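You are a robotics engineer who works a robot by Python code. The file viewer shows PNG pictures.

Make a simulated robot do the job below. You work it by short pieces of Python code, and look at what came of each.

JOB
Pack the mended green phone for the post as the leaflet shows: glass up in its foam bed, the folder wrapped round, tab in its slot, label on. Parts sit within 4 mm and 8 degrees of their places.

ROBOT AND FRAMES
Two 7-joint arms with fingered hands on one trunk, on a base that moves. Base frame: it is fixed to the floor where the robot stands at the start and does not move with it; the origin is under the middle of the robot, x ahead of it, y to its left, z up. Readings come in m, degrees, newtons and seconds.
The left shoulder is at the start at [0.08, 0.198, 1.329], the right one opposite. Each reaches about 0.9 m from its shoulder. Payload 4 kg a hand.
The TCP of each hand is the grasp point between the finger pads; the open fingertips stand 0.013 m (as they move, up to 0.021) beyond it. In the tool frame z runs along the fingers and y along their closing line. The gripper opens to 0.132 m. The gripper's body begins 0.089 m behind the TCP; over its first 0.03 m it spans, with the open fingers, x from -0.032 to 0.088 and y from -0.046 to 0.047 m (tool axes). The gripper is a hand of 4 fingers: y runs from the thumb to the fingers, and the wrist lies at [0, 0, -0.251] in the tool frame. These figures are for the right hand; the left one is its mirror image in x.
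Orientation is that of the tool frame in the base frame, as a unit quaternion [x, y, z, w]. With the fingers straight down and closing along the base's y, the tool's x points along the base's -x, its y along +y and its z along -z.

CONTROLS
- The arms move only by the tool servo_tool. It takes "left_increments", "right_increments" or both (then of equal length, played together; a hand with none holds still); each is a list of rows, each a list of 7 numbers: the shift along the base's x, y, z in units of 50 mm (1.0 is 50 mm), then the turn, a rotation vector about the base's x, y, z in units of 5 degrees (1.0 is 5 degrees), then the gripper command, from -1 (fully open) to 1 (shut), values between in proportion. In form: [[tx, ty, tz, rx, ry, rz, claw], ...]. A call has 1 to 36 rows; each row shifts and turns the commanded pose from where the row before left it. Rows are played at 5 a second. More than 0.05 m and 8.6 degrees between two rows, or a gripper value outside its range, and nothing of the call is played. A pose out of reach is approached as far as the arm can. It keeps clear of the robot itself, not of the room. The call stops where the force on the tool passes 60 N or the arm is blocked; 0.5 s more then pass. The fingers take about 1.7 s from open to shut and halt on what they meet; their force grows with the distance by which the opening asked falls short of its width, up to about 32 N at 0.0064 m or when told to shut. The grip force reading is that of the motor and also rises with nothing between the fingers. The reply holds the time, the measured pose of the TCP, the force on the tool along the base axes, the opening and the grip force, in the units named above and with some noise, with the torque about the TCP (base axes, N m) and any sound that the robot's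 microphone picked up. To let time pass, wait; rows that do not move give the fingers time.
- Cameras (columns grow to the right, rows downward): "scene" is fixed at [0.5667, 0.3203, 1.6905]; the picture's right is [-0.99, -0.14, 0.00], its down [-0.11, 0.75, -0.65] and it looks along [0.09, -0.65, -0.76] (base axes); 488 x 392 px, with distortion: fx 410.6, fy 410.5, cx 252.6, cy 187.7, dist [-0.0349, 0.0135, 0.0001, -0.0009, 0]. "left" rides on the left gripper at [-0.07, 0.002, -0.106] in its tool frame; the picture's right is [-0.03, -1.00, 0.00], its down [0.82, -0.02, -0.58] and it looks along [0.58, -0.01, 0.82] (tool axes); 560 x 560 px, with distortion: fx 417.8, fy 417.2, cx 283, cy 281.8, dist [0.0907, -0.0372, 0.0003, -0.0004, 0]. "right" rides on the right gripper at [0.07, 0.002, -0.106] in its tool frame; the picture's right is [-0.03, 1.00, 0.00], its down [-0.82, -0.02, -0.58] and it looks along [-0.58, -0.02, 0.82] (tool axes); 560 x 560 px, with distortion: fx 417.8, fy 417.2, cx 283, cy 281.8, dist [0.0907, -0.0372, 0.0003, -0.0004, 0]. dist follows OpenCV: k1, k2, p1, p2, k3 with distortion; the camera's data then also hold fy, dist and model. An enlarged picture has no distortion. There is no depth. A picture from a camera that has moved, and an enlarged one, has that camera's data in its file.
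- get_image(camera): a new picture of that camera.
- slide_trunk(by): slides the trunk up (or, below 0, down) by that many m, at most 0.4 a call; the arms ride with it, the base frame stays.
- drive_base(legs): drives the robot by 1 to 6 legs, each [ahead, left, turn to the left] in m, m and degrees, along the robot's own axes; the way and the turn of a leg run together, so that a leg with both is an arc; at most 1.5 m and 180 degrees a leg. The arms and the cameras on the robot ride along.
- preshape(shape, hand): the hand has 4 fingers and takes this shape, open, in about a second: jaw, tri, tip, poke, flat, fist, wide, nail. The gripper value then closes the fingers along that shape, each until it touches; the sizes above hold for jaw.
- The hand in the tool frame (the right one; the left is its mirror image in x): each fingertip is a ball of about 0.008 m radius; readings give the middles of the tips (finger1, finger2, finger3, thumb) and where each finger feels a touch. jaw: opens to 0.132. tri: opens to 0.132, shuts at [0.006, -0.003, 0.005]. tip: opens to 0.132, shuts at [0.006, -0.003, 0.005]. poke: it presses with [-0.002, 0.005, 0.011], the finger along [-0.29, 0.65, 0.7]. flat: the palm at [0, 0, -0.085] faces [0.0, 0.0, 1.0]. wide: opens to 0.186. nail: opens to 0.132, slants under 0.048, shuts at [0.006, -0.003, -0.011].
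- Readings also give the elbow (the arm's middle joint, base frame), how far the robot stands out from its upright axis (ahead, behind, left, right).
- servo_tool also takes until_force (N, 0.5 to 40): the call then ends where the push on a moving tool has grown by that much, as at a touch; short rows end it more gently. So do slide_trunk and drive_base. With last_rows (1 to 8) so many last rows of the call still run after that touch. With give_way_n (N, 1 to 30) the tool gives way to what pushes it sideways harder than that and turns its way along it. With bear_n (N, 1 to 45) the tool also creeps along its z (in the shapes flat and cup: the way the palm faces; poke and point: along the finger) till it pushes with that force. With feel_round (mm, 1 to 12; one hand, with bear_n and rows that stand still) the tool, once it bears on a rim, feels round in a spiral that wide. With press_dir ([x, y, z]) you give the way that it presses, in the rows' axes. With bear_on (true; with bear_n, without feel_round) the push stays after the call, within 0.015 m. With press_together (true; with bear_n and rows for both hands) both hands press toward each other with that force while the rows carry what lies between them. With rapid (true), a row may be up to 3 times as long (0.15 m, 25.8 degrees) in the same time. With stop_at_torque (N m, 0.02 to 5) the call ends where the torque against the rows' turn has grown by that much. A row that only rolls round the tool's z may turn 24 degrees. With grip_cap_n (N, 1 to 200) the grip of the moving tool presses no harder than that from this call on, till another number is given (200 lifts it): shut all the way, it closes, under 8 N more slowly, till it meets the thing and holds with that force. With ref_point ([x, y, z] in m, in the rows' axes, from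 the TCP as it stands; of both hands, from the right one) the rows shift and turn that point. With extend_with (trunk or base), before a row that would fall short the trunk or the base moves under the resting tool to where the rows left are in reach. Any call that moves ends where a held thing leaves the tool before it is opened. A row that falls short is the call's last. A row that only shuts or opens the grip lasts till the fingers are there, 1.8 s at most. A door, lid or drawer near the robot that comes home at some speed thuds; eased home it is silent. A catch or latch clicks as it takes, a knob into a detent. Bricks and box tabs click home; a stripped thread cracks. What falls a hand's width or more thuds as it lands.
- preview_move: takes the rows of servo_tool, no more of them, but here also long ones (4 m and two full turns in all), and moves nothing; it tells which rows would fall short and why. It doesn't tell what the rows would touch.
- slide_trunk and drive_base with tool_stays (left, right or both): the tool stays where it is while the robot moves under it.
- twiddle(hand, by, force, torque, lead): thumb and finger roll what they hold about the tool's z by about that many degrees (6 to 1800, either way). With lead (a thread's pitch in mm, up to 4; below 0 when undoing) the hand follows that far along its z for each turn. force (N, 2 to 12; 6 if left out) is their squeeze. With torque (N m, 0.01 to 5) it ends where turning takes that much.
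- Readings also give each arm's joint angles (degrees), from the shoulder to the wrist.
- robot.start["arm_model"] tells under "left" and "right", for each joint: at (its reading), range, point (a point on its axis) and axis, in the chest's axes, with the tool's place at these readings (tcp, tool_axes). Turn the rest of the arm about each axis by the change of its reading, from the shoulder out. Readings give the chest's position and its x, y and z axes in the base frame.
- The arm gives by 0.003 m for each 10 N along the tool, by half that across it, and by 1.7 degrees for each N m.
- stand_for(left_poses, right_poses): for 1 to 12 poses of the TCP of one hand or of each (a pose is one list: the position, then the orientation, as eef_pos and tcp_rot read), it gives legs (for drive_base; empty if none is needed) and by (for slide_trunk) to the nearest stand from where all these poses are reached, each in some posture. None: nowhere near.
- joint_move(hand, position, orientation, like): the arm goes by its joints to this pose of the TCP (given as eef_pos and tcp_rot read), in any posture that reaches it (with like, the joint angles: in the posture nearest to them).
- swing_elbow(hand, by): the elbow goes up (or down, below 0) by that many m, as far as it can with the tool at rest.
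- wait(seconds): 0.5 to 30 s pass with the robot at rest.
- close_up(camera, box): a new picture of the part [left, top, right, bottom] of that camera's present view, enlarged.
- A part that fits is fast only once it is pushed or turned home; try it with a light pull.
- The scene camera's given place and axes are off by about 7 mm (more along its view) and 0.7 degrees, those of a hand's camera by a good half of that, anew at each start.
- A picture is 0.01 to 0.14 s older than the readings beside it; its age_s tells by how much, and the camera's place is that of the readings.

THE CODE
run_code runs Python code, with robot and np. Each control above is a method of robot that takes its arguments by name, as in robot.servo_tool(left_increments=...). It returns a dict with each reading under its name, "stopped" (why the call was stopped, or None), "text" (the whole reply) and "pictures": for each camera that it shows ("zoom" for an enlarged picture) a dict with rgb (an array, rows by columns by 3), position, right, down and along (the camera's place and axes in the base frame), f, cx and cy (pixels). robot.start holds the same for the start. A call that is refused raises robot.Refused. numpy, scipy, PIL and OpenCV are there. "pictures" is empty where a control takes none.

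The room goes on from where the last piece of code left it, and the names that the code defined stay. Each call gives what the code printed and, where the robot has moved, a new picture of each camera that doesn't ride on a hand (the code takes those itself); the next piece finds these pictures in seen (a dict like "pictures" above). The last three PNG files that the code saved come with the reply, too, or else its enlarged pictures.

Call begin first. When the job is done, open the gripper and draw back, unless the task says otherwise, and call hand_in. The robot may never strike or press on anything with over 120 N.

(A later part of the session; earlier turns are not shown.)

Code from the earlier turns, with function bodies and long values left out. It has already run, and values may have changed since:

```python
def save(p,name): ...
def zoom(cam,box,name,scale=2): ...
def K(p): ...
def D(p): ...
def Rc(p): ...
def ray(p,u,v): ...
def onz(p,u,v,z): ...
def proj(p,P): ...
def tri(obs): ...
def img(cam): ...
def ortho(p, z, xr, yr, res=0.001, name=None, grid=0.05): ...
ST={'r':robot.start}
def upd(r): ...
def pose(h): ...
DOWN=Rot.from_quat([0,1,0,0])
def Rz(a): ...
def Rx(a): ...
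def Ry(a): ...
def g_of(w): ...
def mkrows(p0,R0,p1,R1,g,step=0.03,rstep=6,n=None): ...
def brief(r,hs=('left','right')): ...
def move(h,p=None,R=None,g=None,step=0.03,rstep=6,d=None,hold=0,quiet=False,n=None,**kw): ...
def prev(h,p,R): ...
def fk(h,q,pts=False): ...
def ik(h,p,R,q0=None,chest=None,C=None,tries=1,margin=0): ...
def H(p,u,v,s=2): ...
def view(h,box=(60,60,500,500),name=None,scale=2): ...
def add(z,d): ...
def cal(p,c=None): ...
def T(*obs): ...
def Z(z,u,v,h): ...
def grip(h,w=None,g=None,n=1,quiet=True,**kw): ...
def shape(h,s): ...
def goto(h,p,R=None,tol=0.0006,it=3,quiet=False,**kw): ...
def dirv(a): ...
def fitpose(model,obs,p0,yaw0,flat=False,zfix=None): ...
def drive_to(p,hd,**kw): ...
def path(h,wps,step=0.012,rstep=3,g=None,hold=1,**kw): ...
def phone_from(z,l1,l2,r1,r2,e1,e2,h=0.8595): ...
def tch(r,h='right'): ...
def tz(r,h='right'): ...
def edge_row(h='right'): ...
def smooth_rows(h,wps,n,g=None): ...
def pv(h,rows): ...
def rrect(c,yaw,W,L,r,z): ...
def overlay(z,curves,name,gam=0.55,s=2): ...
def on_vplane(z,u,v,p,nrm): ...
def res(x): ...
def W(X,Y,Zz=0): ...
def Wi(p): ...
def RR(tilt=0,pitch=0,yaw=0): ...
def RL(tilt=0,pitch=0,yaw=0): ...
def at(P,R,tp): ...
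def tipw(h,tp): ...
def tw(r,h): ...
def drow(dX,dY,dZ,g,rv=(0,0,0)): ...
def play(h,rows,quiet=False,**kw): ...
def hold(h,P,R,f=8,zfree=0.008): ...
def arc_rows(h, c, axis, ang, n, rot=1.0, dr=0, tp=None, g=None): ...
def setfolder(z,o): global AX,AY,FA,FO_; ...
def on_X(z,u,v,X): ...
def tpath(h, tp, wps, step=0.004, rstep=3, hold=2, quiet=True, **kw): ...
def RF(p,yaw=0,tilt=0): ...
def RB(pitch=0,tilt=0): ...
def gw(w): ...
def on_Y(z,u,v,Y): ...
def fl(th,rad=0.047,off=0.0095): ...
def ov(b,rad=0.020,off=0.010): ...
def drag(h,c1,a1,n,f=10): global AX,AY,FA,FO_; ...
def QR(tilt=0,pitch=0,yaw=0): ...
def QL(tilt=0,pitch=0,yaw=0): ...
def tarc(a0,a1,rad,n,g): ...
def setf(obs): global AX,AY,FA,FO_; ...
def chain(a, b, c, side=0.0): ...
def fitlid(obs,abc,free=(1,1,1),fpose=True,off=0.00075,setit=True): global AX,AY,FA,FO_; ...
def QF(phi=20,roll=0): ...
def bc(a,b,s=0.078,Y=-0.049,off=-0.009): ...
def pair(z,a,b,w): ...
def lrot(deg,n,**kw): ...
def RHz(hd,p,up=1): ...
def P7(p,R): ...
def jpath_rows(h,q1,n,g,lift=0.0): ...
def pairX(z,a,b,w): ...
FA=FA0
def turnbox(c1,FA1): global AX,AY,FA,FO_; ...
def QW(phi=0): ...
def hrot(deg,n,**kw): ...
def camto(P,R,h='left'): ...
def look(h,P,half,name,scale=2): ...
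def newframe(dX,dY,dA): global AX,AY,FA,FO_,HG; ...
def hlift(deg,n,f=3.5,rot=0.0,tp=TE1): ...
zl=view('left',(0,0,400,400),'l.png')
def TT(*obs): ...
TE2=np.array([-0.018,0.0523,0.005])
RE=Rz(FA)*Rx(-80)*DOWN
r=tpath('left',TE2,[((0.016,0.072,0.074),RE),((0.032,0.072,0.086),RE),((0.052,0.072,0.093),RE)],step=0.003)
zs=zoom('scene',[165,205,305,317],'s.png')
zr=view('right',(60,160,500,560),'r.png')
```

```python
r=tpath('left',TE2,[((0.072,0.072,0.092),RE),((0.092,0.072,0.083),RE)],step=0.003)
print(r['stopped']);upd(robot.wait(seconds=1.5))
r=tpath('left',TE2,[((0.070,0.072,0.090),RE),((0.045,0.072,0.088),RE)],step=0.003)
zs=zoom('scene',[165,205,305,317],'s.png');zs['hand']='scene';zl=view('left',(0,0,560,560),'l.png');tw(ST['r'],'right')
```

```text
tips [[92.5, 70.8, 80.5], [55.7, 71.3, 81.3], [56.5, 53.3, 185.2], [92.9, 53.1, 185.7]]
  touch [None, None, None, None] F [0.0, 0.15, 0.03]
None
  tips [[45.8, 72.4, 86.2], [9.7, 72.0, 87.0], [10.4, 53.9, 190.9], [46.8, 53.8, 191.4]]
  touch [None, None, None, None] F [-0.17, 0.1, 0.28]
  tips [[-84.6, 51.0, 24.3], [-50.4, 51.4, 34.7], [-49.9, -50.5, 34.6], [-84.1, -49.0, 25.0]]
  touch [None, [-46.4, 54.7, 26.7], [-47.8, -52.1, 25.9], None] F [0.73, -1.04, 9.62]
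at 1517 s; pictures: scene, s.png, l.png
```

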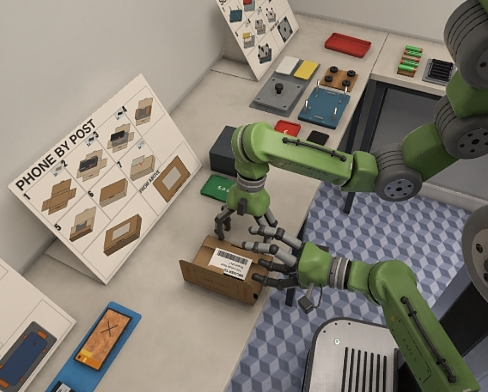

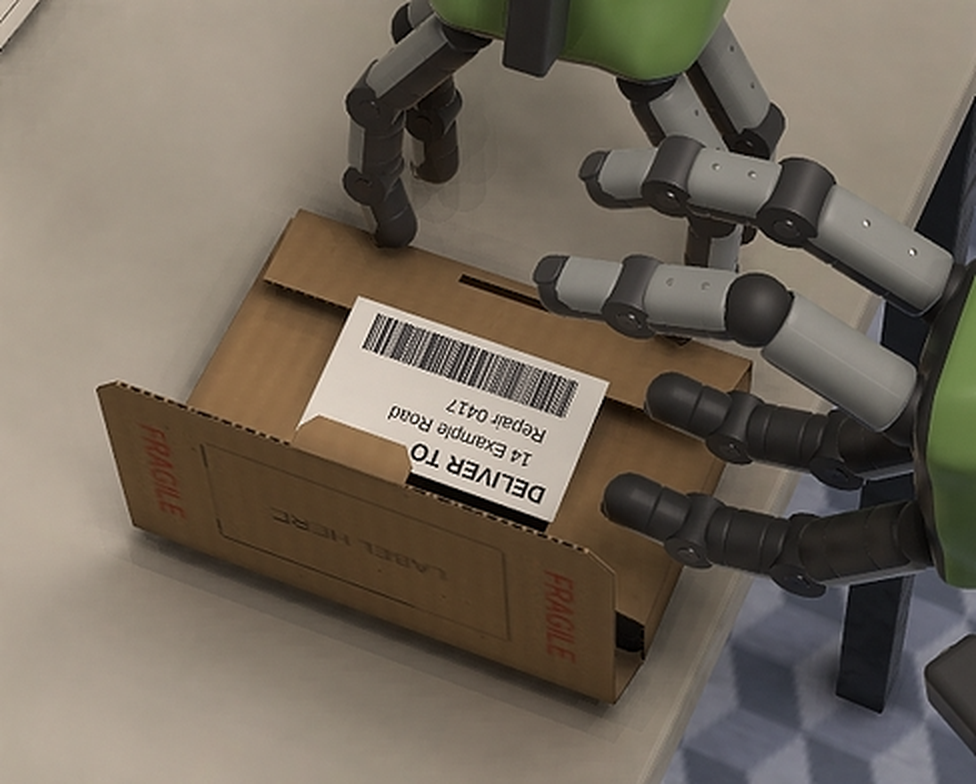

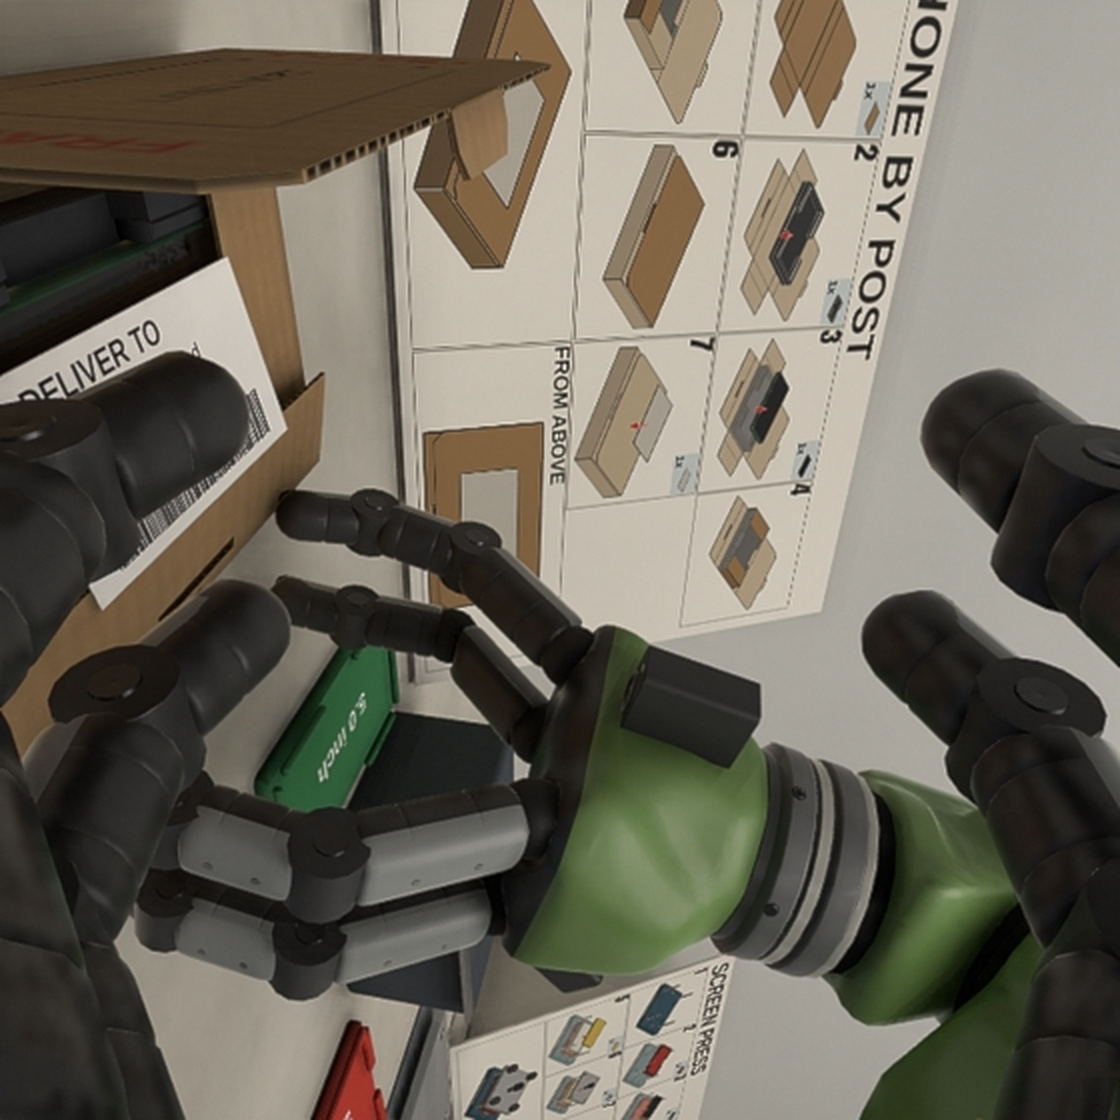

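```python
r=tpath('left',TE2,[((0.025,0.125,0.085),RE)],step=0.008)
r=grip('left',0.10,n=2)
RD=Rz(FA)*Ry(9.8)*Rx(-35)*DOWN;TD=np.array([0,-0.0575,0.005])
r=tpath('left',TD,[((0.008,0.075,0.115),RD)],step=0.008,rstep=3)
r=tpath('left',TD,[((0.0055,0.033,0.055),RD)],step=0.006,until_force=2)
r=goto('left',at(W(0.0048,0.033,0.047),RD,TD),RD,quiet=True,it=3,step=0.004);tw(r,'left');print(r['left_joint angles'])
zl=view('left',(240,140,560,460),'l.png');zr=view('right',(150,250,500,480),'r.png');zs=zoom('scene',[195,225,295,305],'s.png');zs['hand']='scene'
```

```text
tips [[25.6, 124.0, 86.3], [-10.6, 124.0, 87.2], [-9.8, 106.1, 191.0], [26.6, 105.5, 191.5]]
  touch [None, None, None, None] F [0.21, -0.03, -0.19]
  tips [[13.7, 169.8, 45.6], [-21.8, 169.5, 51.6], [-11.1, 74.1, 116.1], [24.7, 74.9, 110.4]]
  touch [None, None, None, None] F [0.08, 0.03, 0.13]
  tips [[13.4, 127.9, -14.4], [-22.0, 127.6, -8.3], [-11.0, 33.0, 57.4], [24.8, 33.7, 51.6]]
  touch [None, None, None, None] F [0.49, 0.22, -1.05]
  tips [[11.7, 127.8, -21.3], [-23.8, 127.6, -15.4], [-13.4, 32.7, 50.0], [22.4, 33.5, 44.5]]
  touch [None, None, None, None] F [0.5, 0.6, 0.4]
[-39.1, -42.6, 35.1, 105.9, 146.5, 75.8, 15.4]
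at 1531 s; pictures: scene, l.png, r.png, s.png
```

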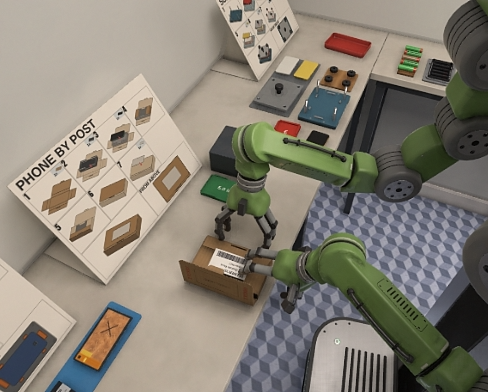

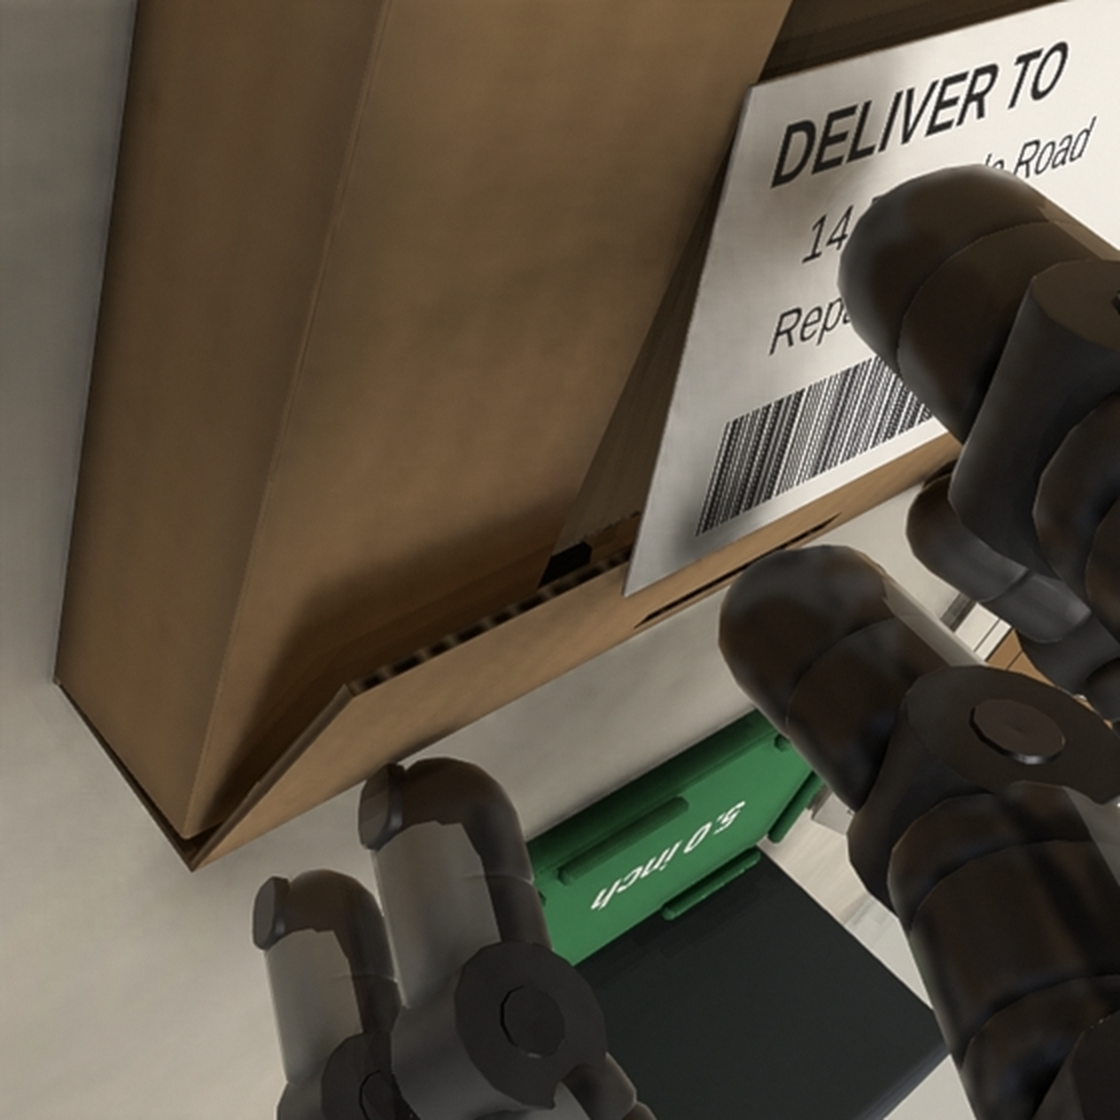

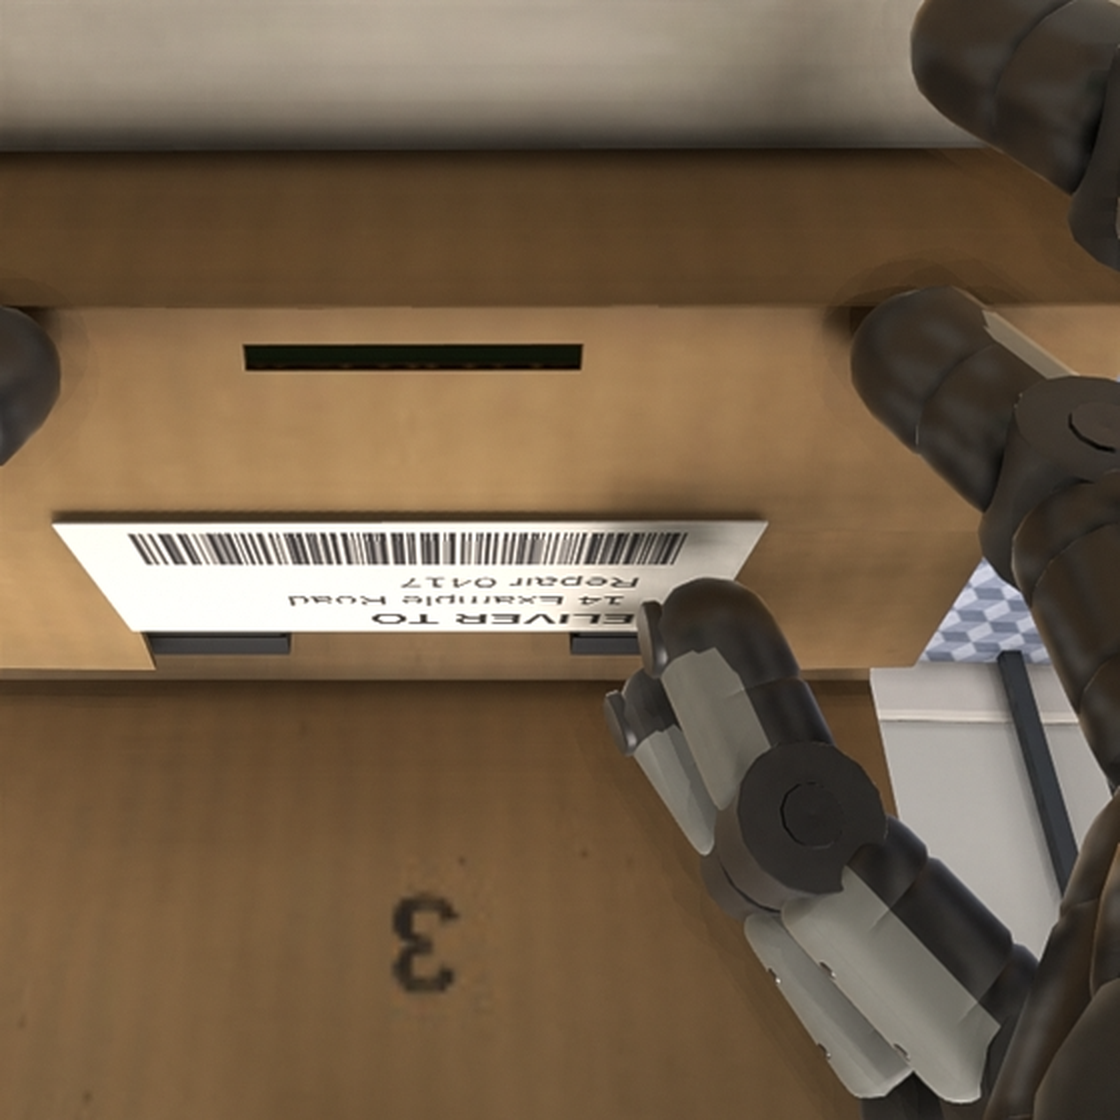

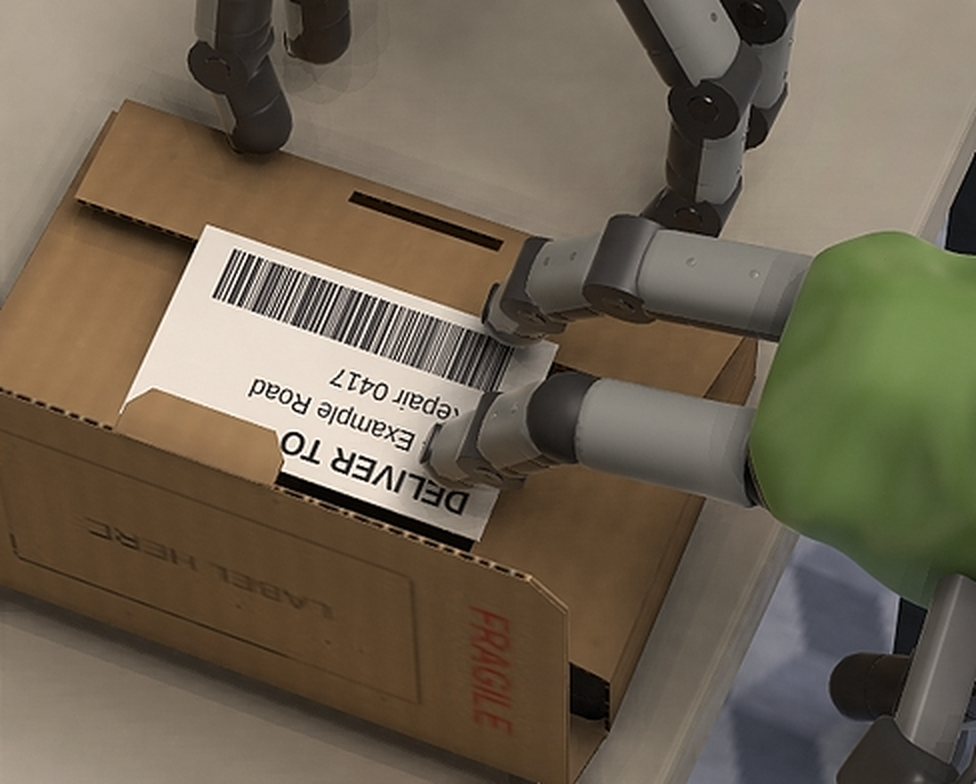

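```python
r=goto('left',at(W(0.0045,0.026,0.0435),RD,TD),RD,quiet=True,it=2,step=0.003);tw(r,'left')
r=tpath('left',TD,[((0.0045,0.038,0.0385),RD)],step=0.001)
zl=view('left',(240,140,560,460),'l.png');zr=view('right',(150,250,500,480),'r.png')
```

```text
tips [[10.7, 120.6, -24.2], [-24.8, 120.4, -17.9], [-13.8, 25.1, 46.8], [22.0, 25.8, 40.7]]
  touch [None, None, None, None] F [-0.2, 0.1, 0.5]
  tips [[9.5, 132.2, -29.7], [-25.9, 132.0, -23.5], [-14.2, 36.6, 42.9], [20.8, 38.0, 36.2]]
  touch [None, None, None, None] F [0.17, 0.36, 0.27]
at 1538 s; pictures: scene, l.png, r.png
```

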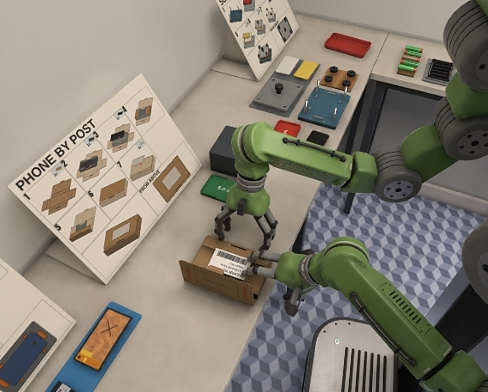

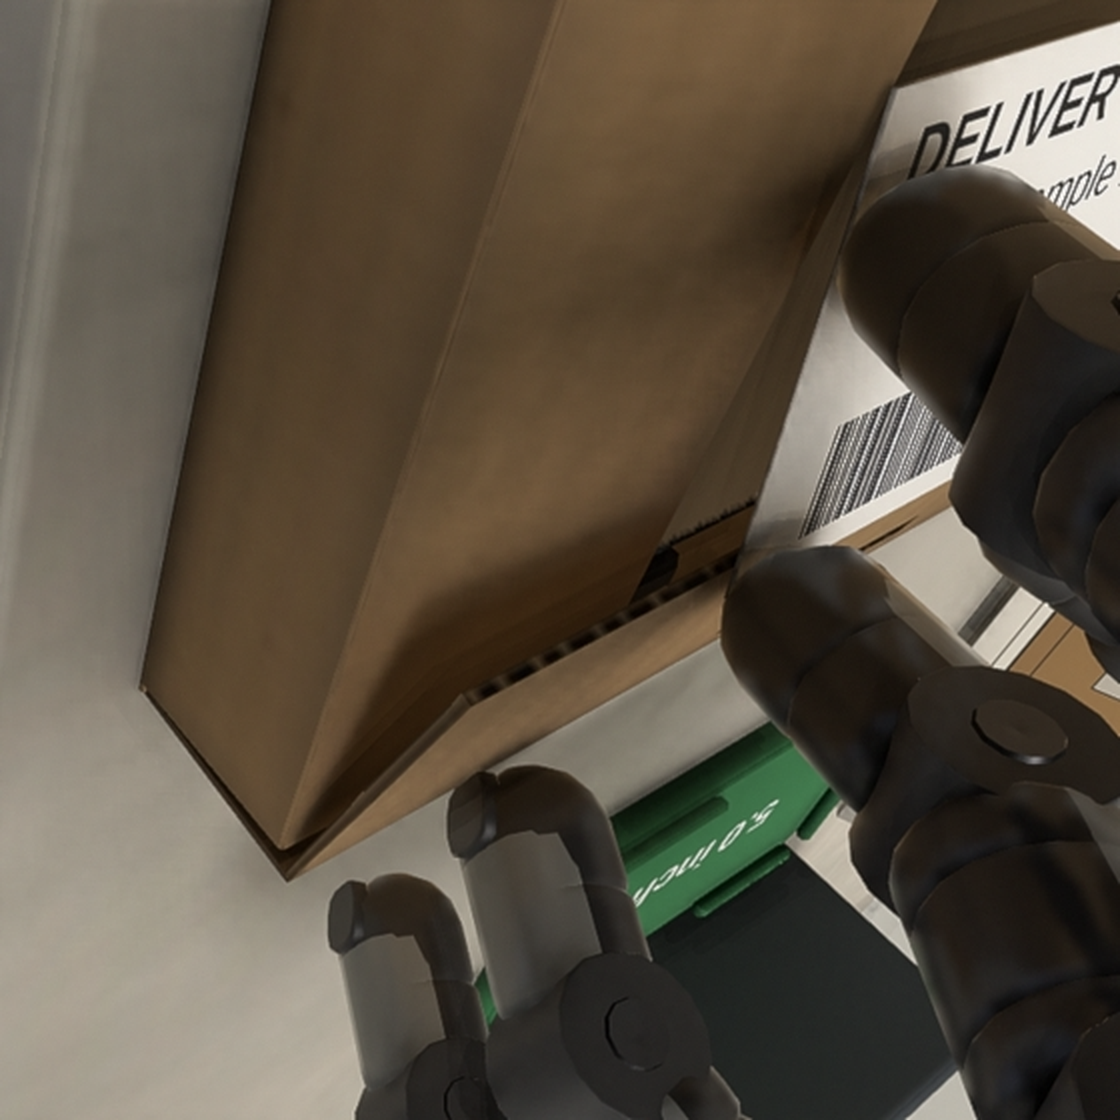

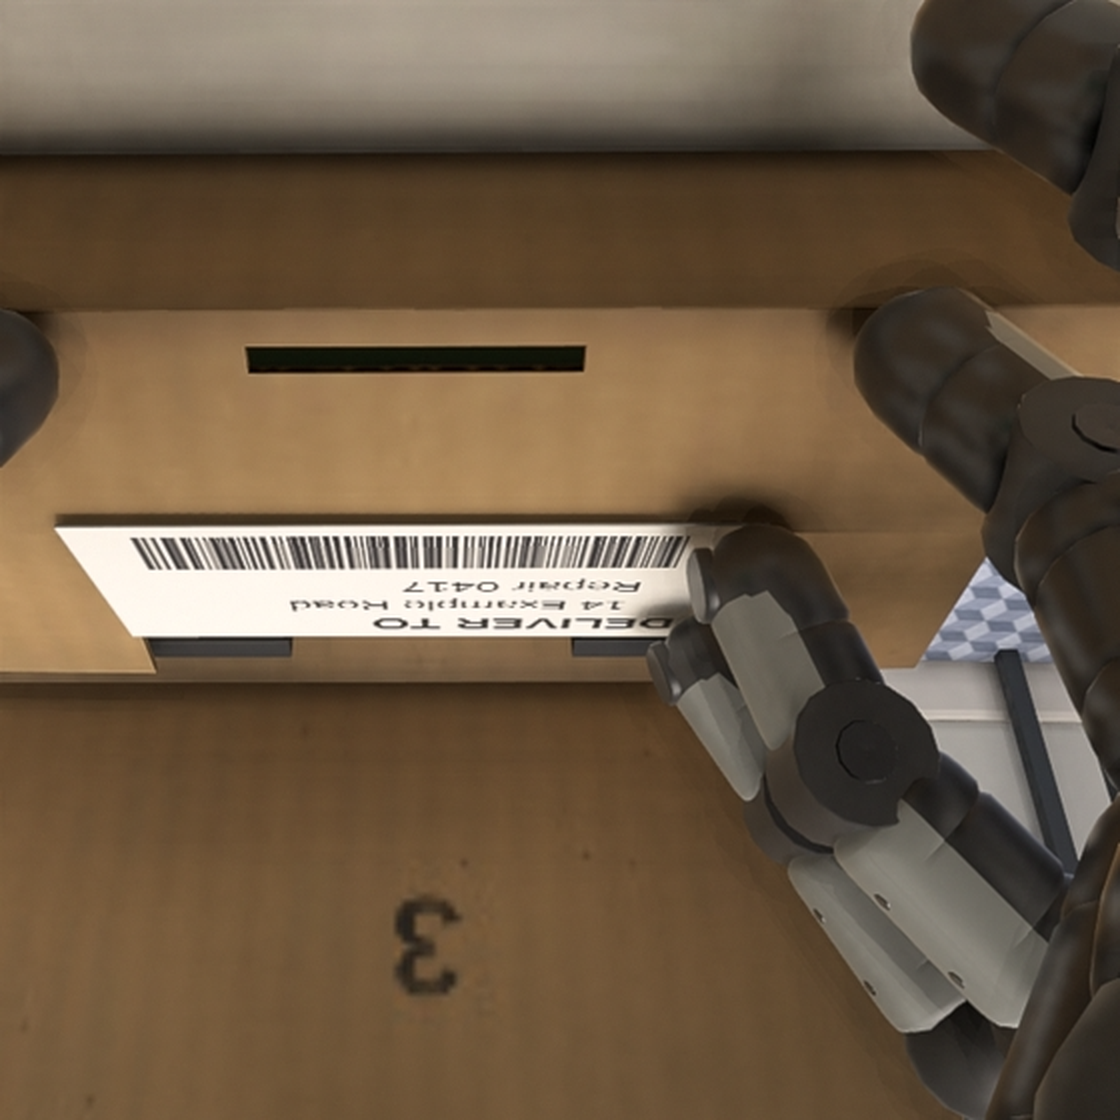

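```python
r=tpath('left',TD,[((0.0045,0.037,0.042),RD),((0.0045,0.027,0.042),RD),((0.0045,0.027,0.0405),RD)],step=0.002)
r=tpath('left',TD,[((0.0045,0.036,0.0365),RD),((0.0045,0.041,0.0362),RD)],step=0.001)
zl=view('left',(240,140,560,460),'l.png');zr=view('right',(150,250,500,480),'r.png')
```

```text
tips [[12.4, 123.1, -27.2], [-23.1, 122.8, -21.2], [-11.5, 27.0, 44.6], [23.5, 28.4, 38.1]]
  touch [None, None, None, None] F [-0.1, -0.19, -0.24]
  tips [[10.6, 135.6, -33.1], [-24.9, 135.4, -26.7], [-12.7, 39.8, 39.3], [22.2, 41.2, 32.4]]
  touch [None, None, None, [21.5, 40.5, 25.6]] F [0.07, 0.17, 0.44]
at 1545 s; pictures: scene, l.png, r.png
```

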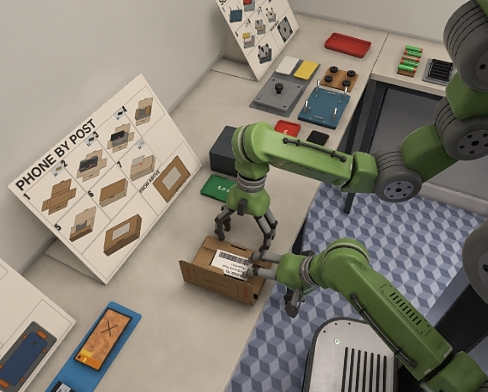

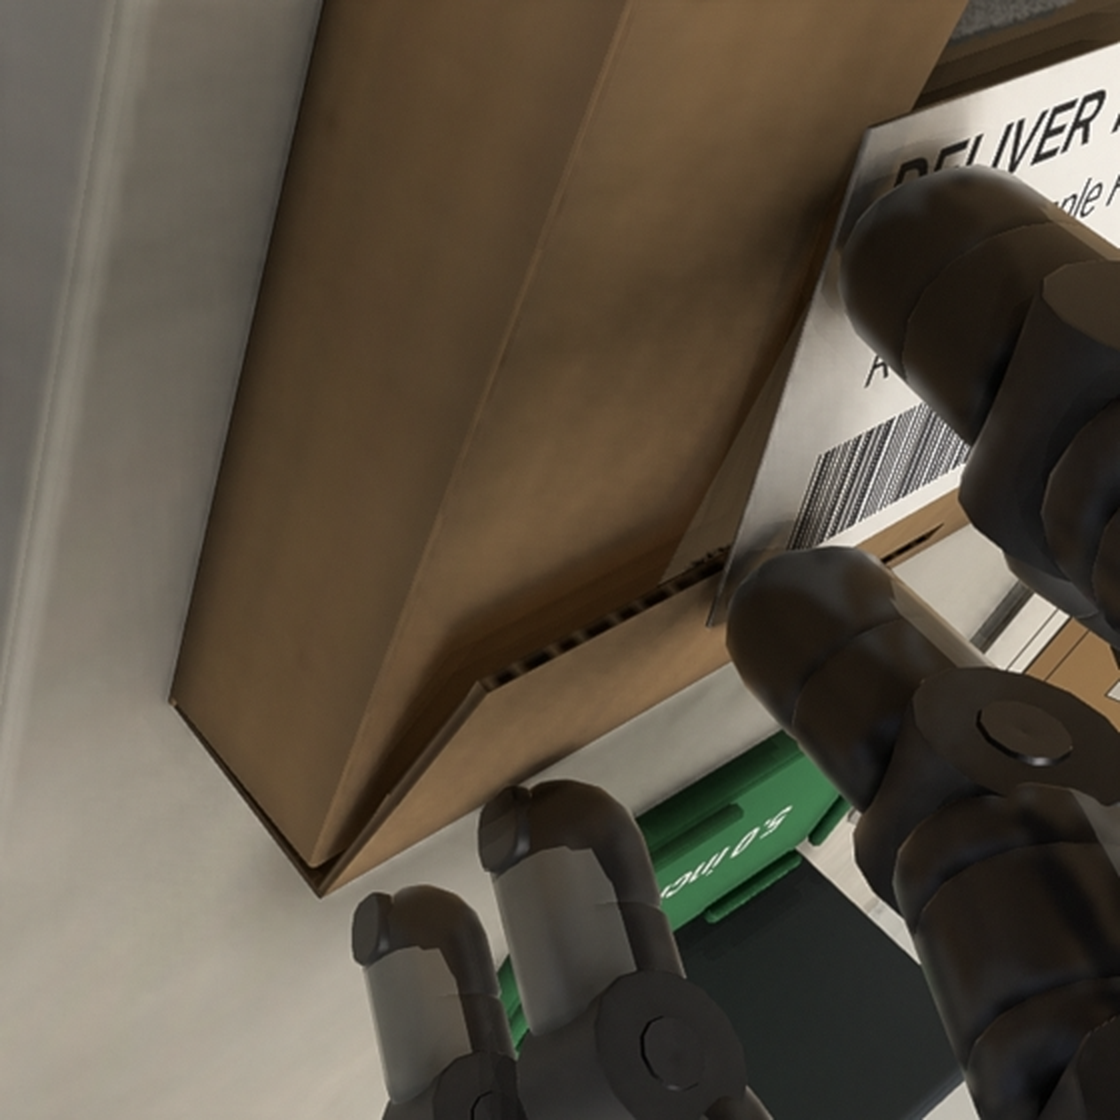

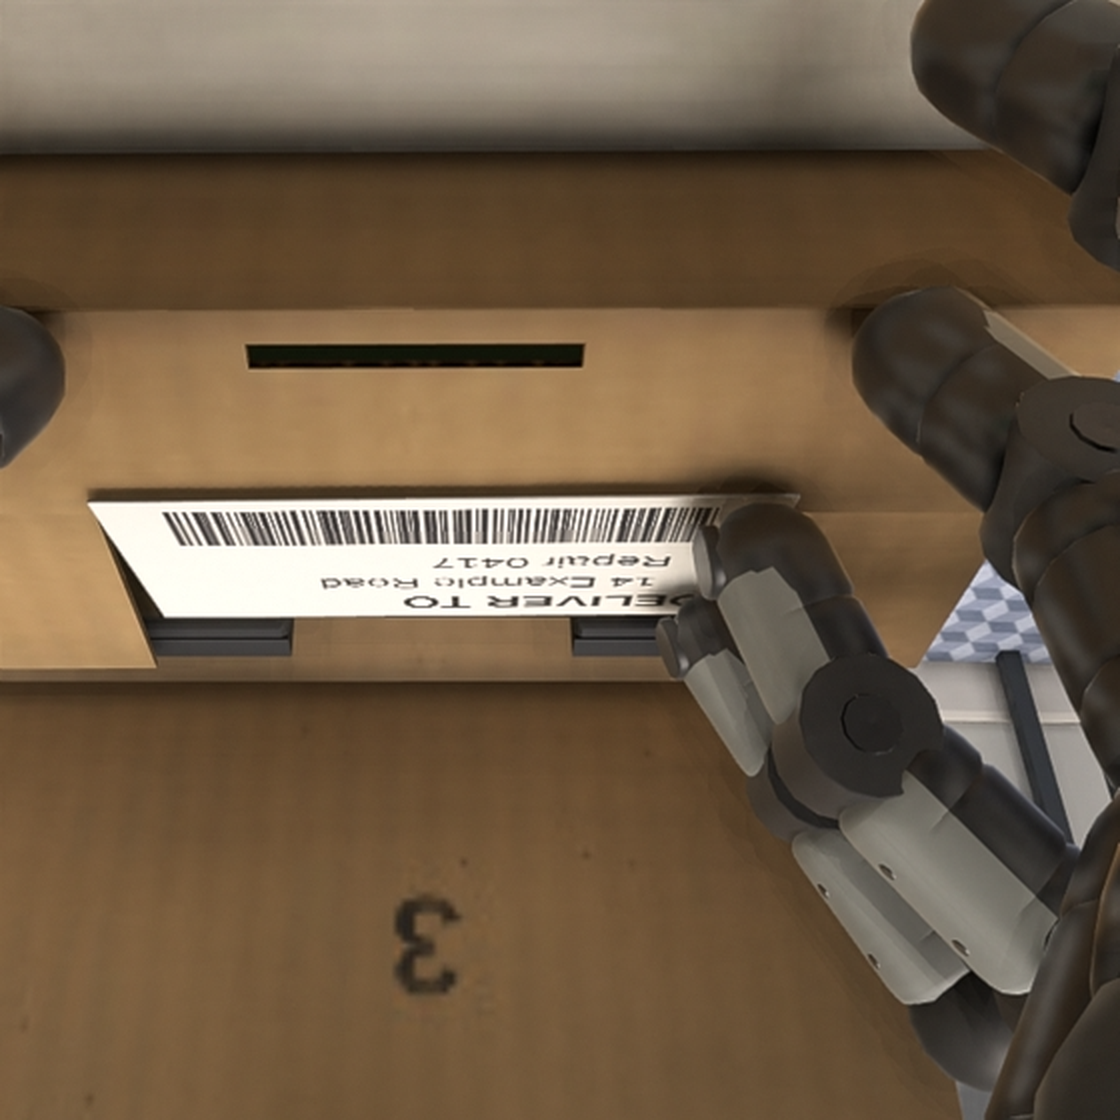

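```python
r=tpath('left',TD,[((0.0045,0.054,0.036),RD)],step=0.0015)
zl=view('left',(240,140,560,460),'l.png')
r=tpath('left',TD,[((0.0045,0.066,0.036),RD)],step=0.0015)
zl=view('left',(240,140,560,460),'l2.png');zr=view('right',(150,250,500,480),'r.png')
```

```text
tips [[11.1, 149.5, -30.1], [-24.4, 149.2, -24.0], [-12.7, 53.3, 41.6], [22.3, 54.8, 35.0]]
  touch [None, None, None, None] F [-0.07, 0.25, -0.05]
  tips [[11.0, 160.2, -33.2], [-24.5, 160.2, -27.1], [-13.6, 64.5, 38.9], [21.4, 65.7, 32.3]]
  touch [None, None, None, [22.3, 64.1, 25.4]] F [0.27, -0.25, 0.77]
at 1551 s; pictures: scene, l.png, l2.png, r.png
```

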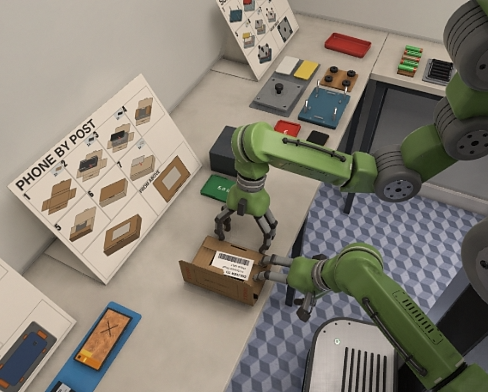

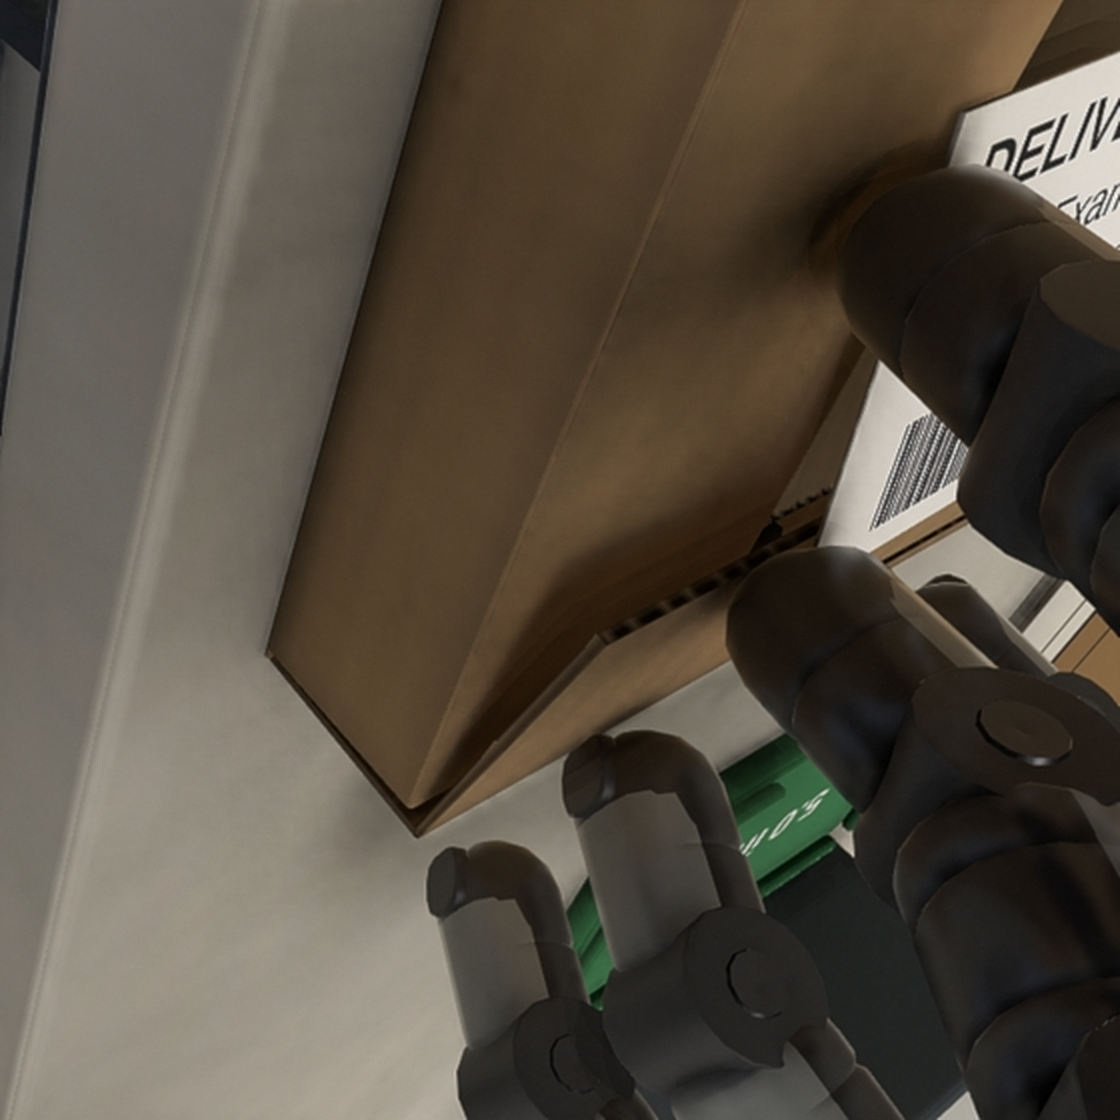

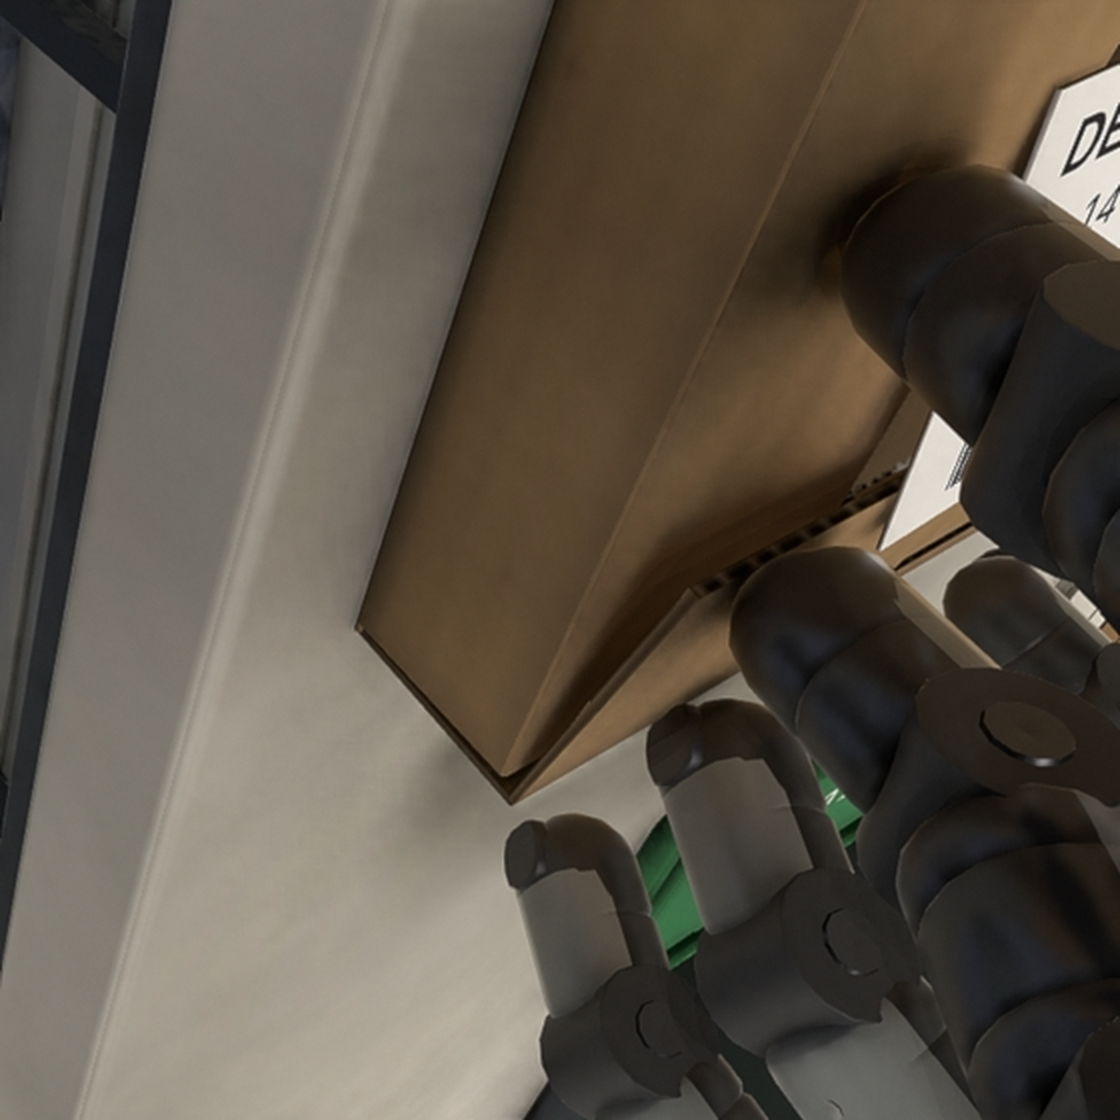

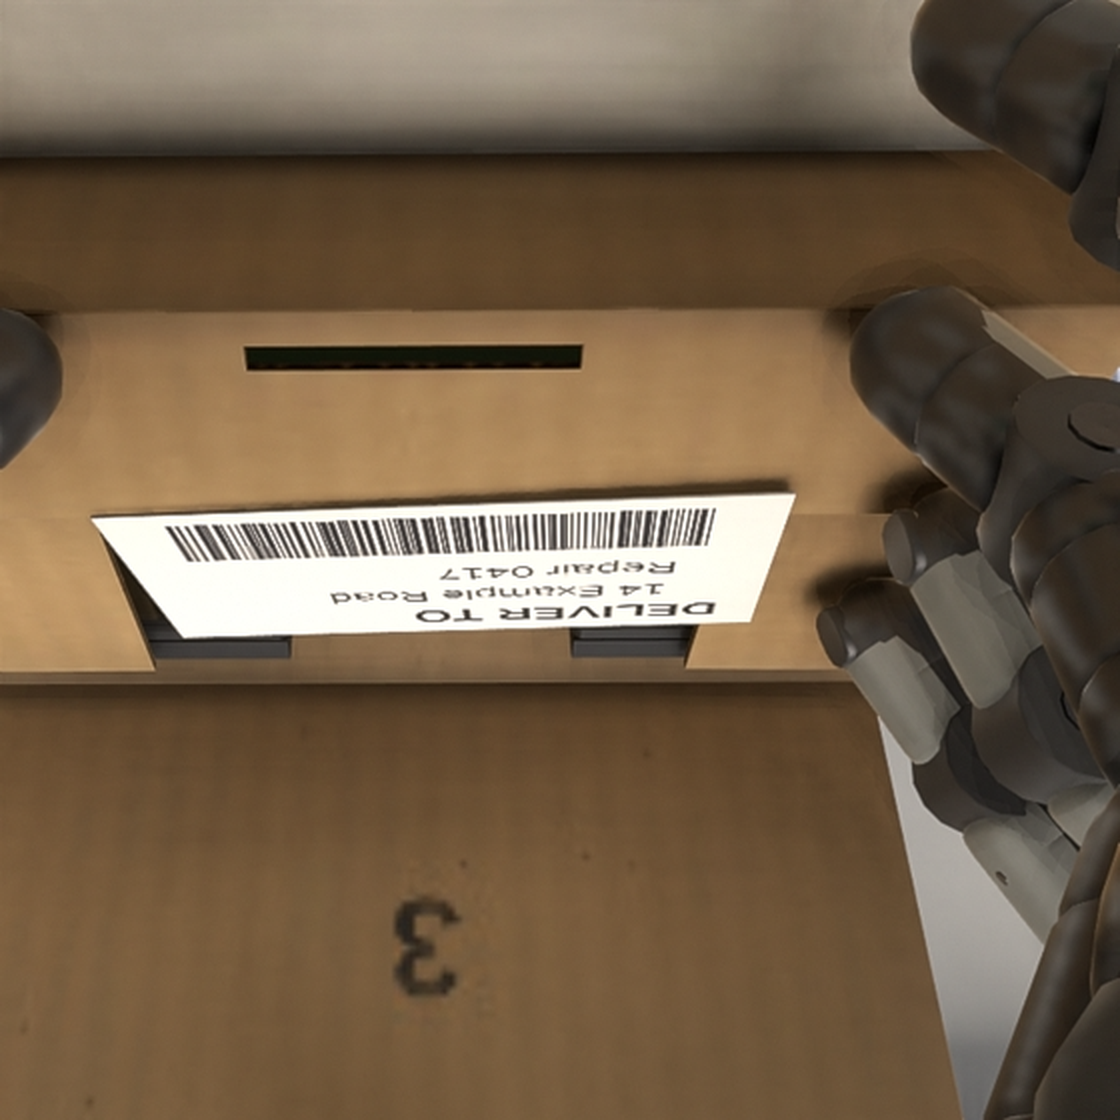

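```python
r=tpath('left',TD,[((0.0055,0.066,0.046),RD),((0.0055,0.085,0.055),RD)],step=0.003)
zr=view('right',(150,250,500,480),'r.png');zs=zoom('scene',[200,232,280,296],'s.png');zs['hand']='scene'
```

```text
tips [[12.5, 180.4, -13.0], [-23.0, 180.0, -7.0], [-11.3, 84.4, 59.1], [23.7, 85.9, 52.6]]
  touch [None, None, None, None] F [0.03, -0.31, 0.16]
at 1555 s; pictures: scene, r.png, s.png
```

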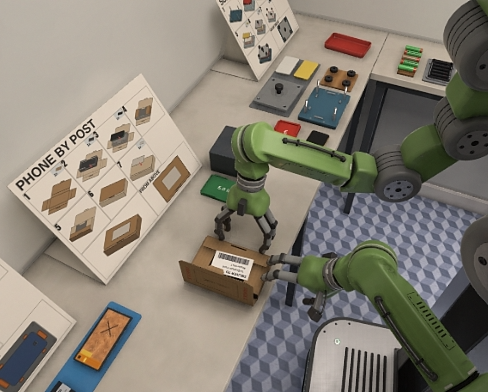

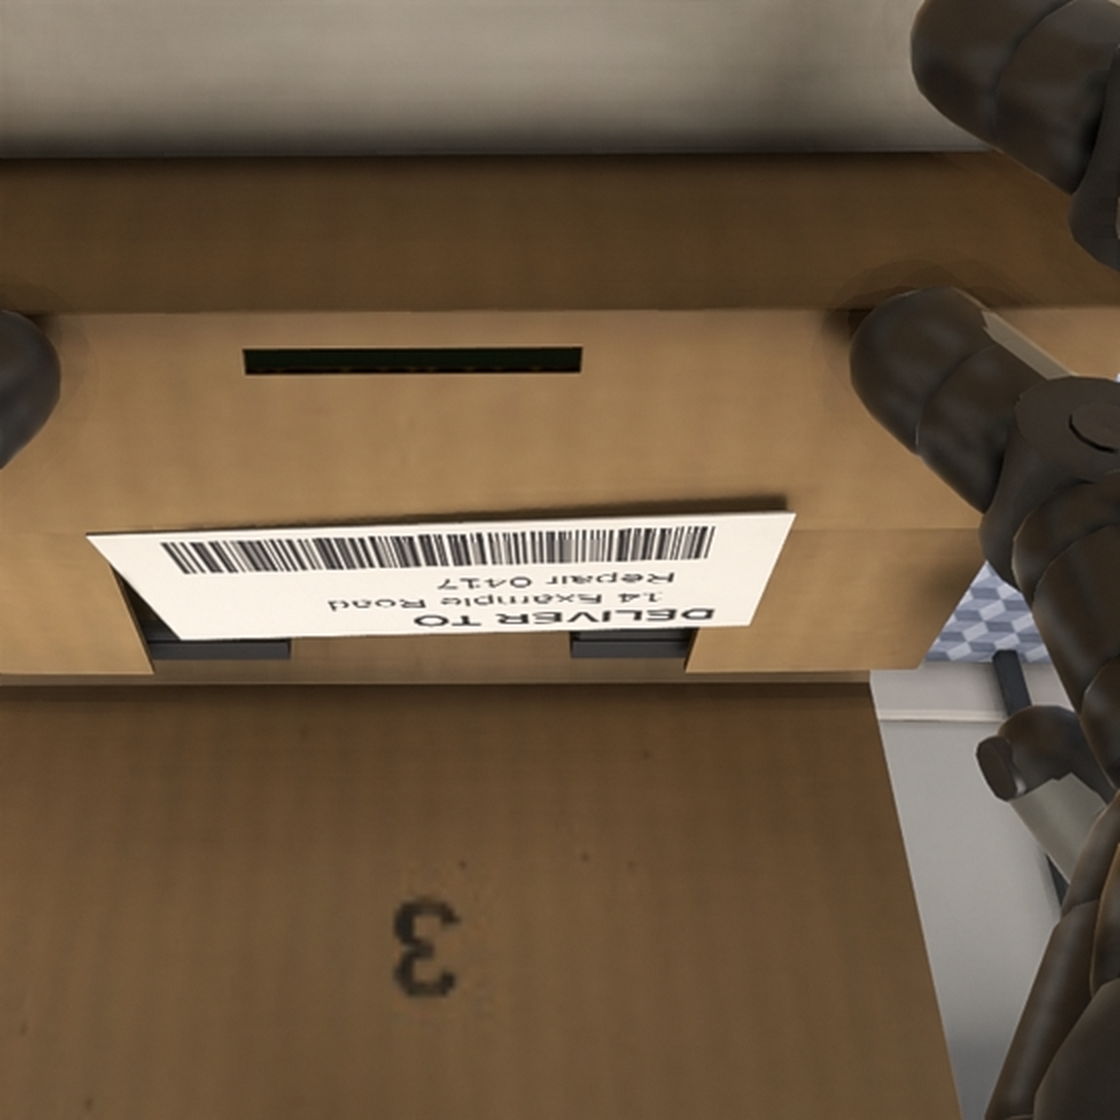

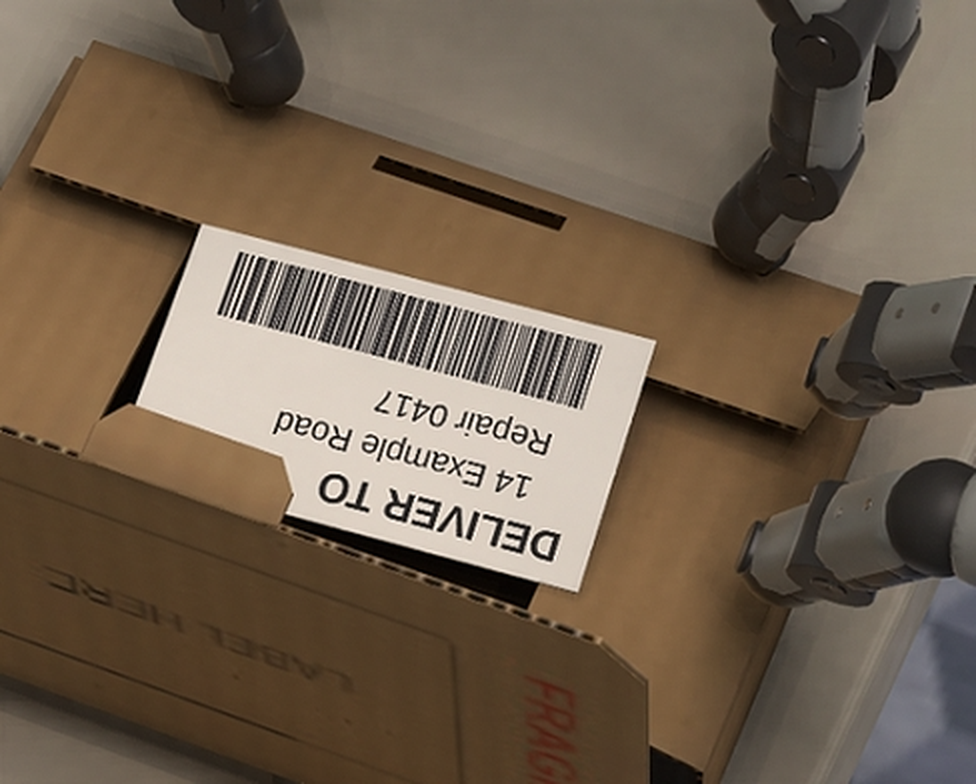

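```python
print('f-',TT((zr,87,533),(zs,201,225)))
print('f+',TT((zr,795,513),(zs,656,341)))
print('r+',TT((zr,751,625),(zs,578,592)))
print('slot',TT((zr,243,350),(zs,381,156)),TT((zr,582,347),(zs,568,219)))
for nm,(u,v) in dict(a=(32,166),b=(800,428)).items(): print('flap tip',(Wi(Z(zs,u,v,0.8515+0.0335))*1000).round(1))
print('side tip',(Wi(Z(zs,538,583,0.8515+0.027))*1000).round(1))
```

```text
f- (array([-12.9, -45.5,  34.1]), array([0., 0.]))
f+ (array([-18.2,  44.1,  35.8]), array([0., 0.]))
r+ (array([30.6, 47.5, 27.4]), array([0., 0.]))
slot (array([-42.9, -21.7,  27.7]), array([0., 0.])) (array([-42.1,  17. ,  27.5]), array([0., 0.]))
flap tip [-14.2 -81.3  33.5]
flap tip [-11.5  74.7  33.5]
side tip [31.3 39.8 27. ]
at 1555 s; pictures: none, as the robot has not moved
```

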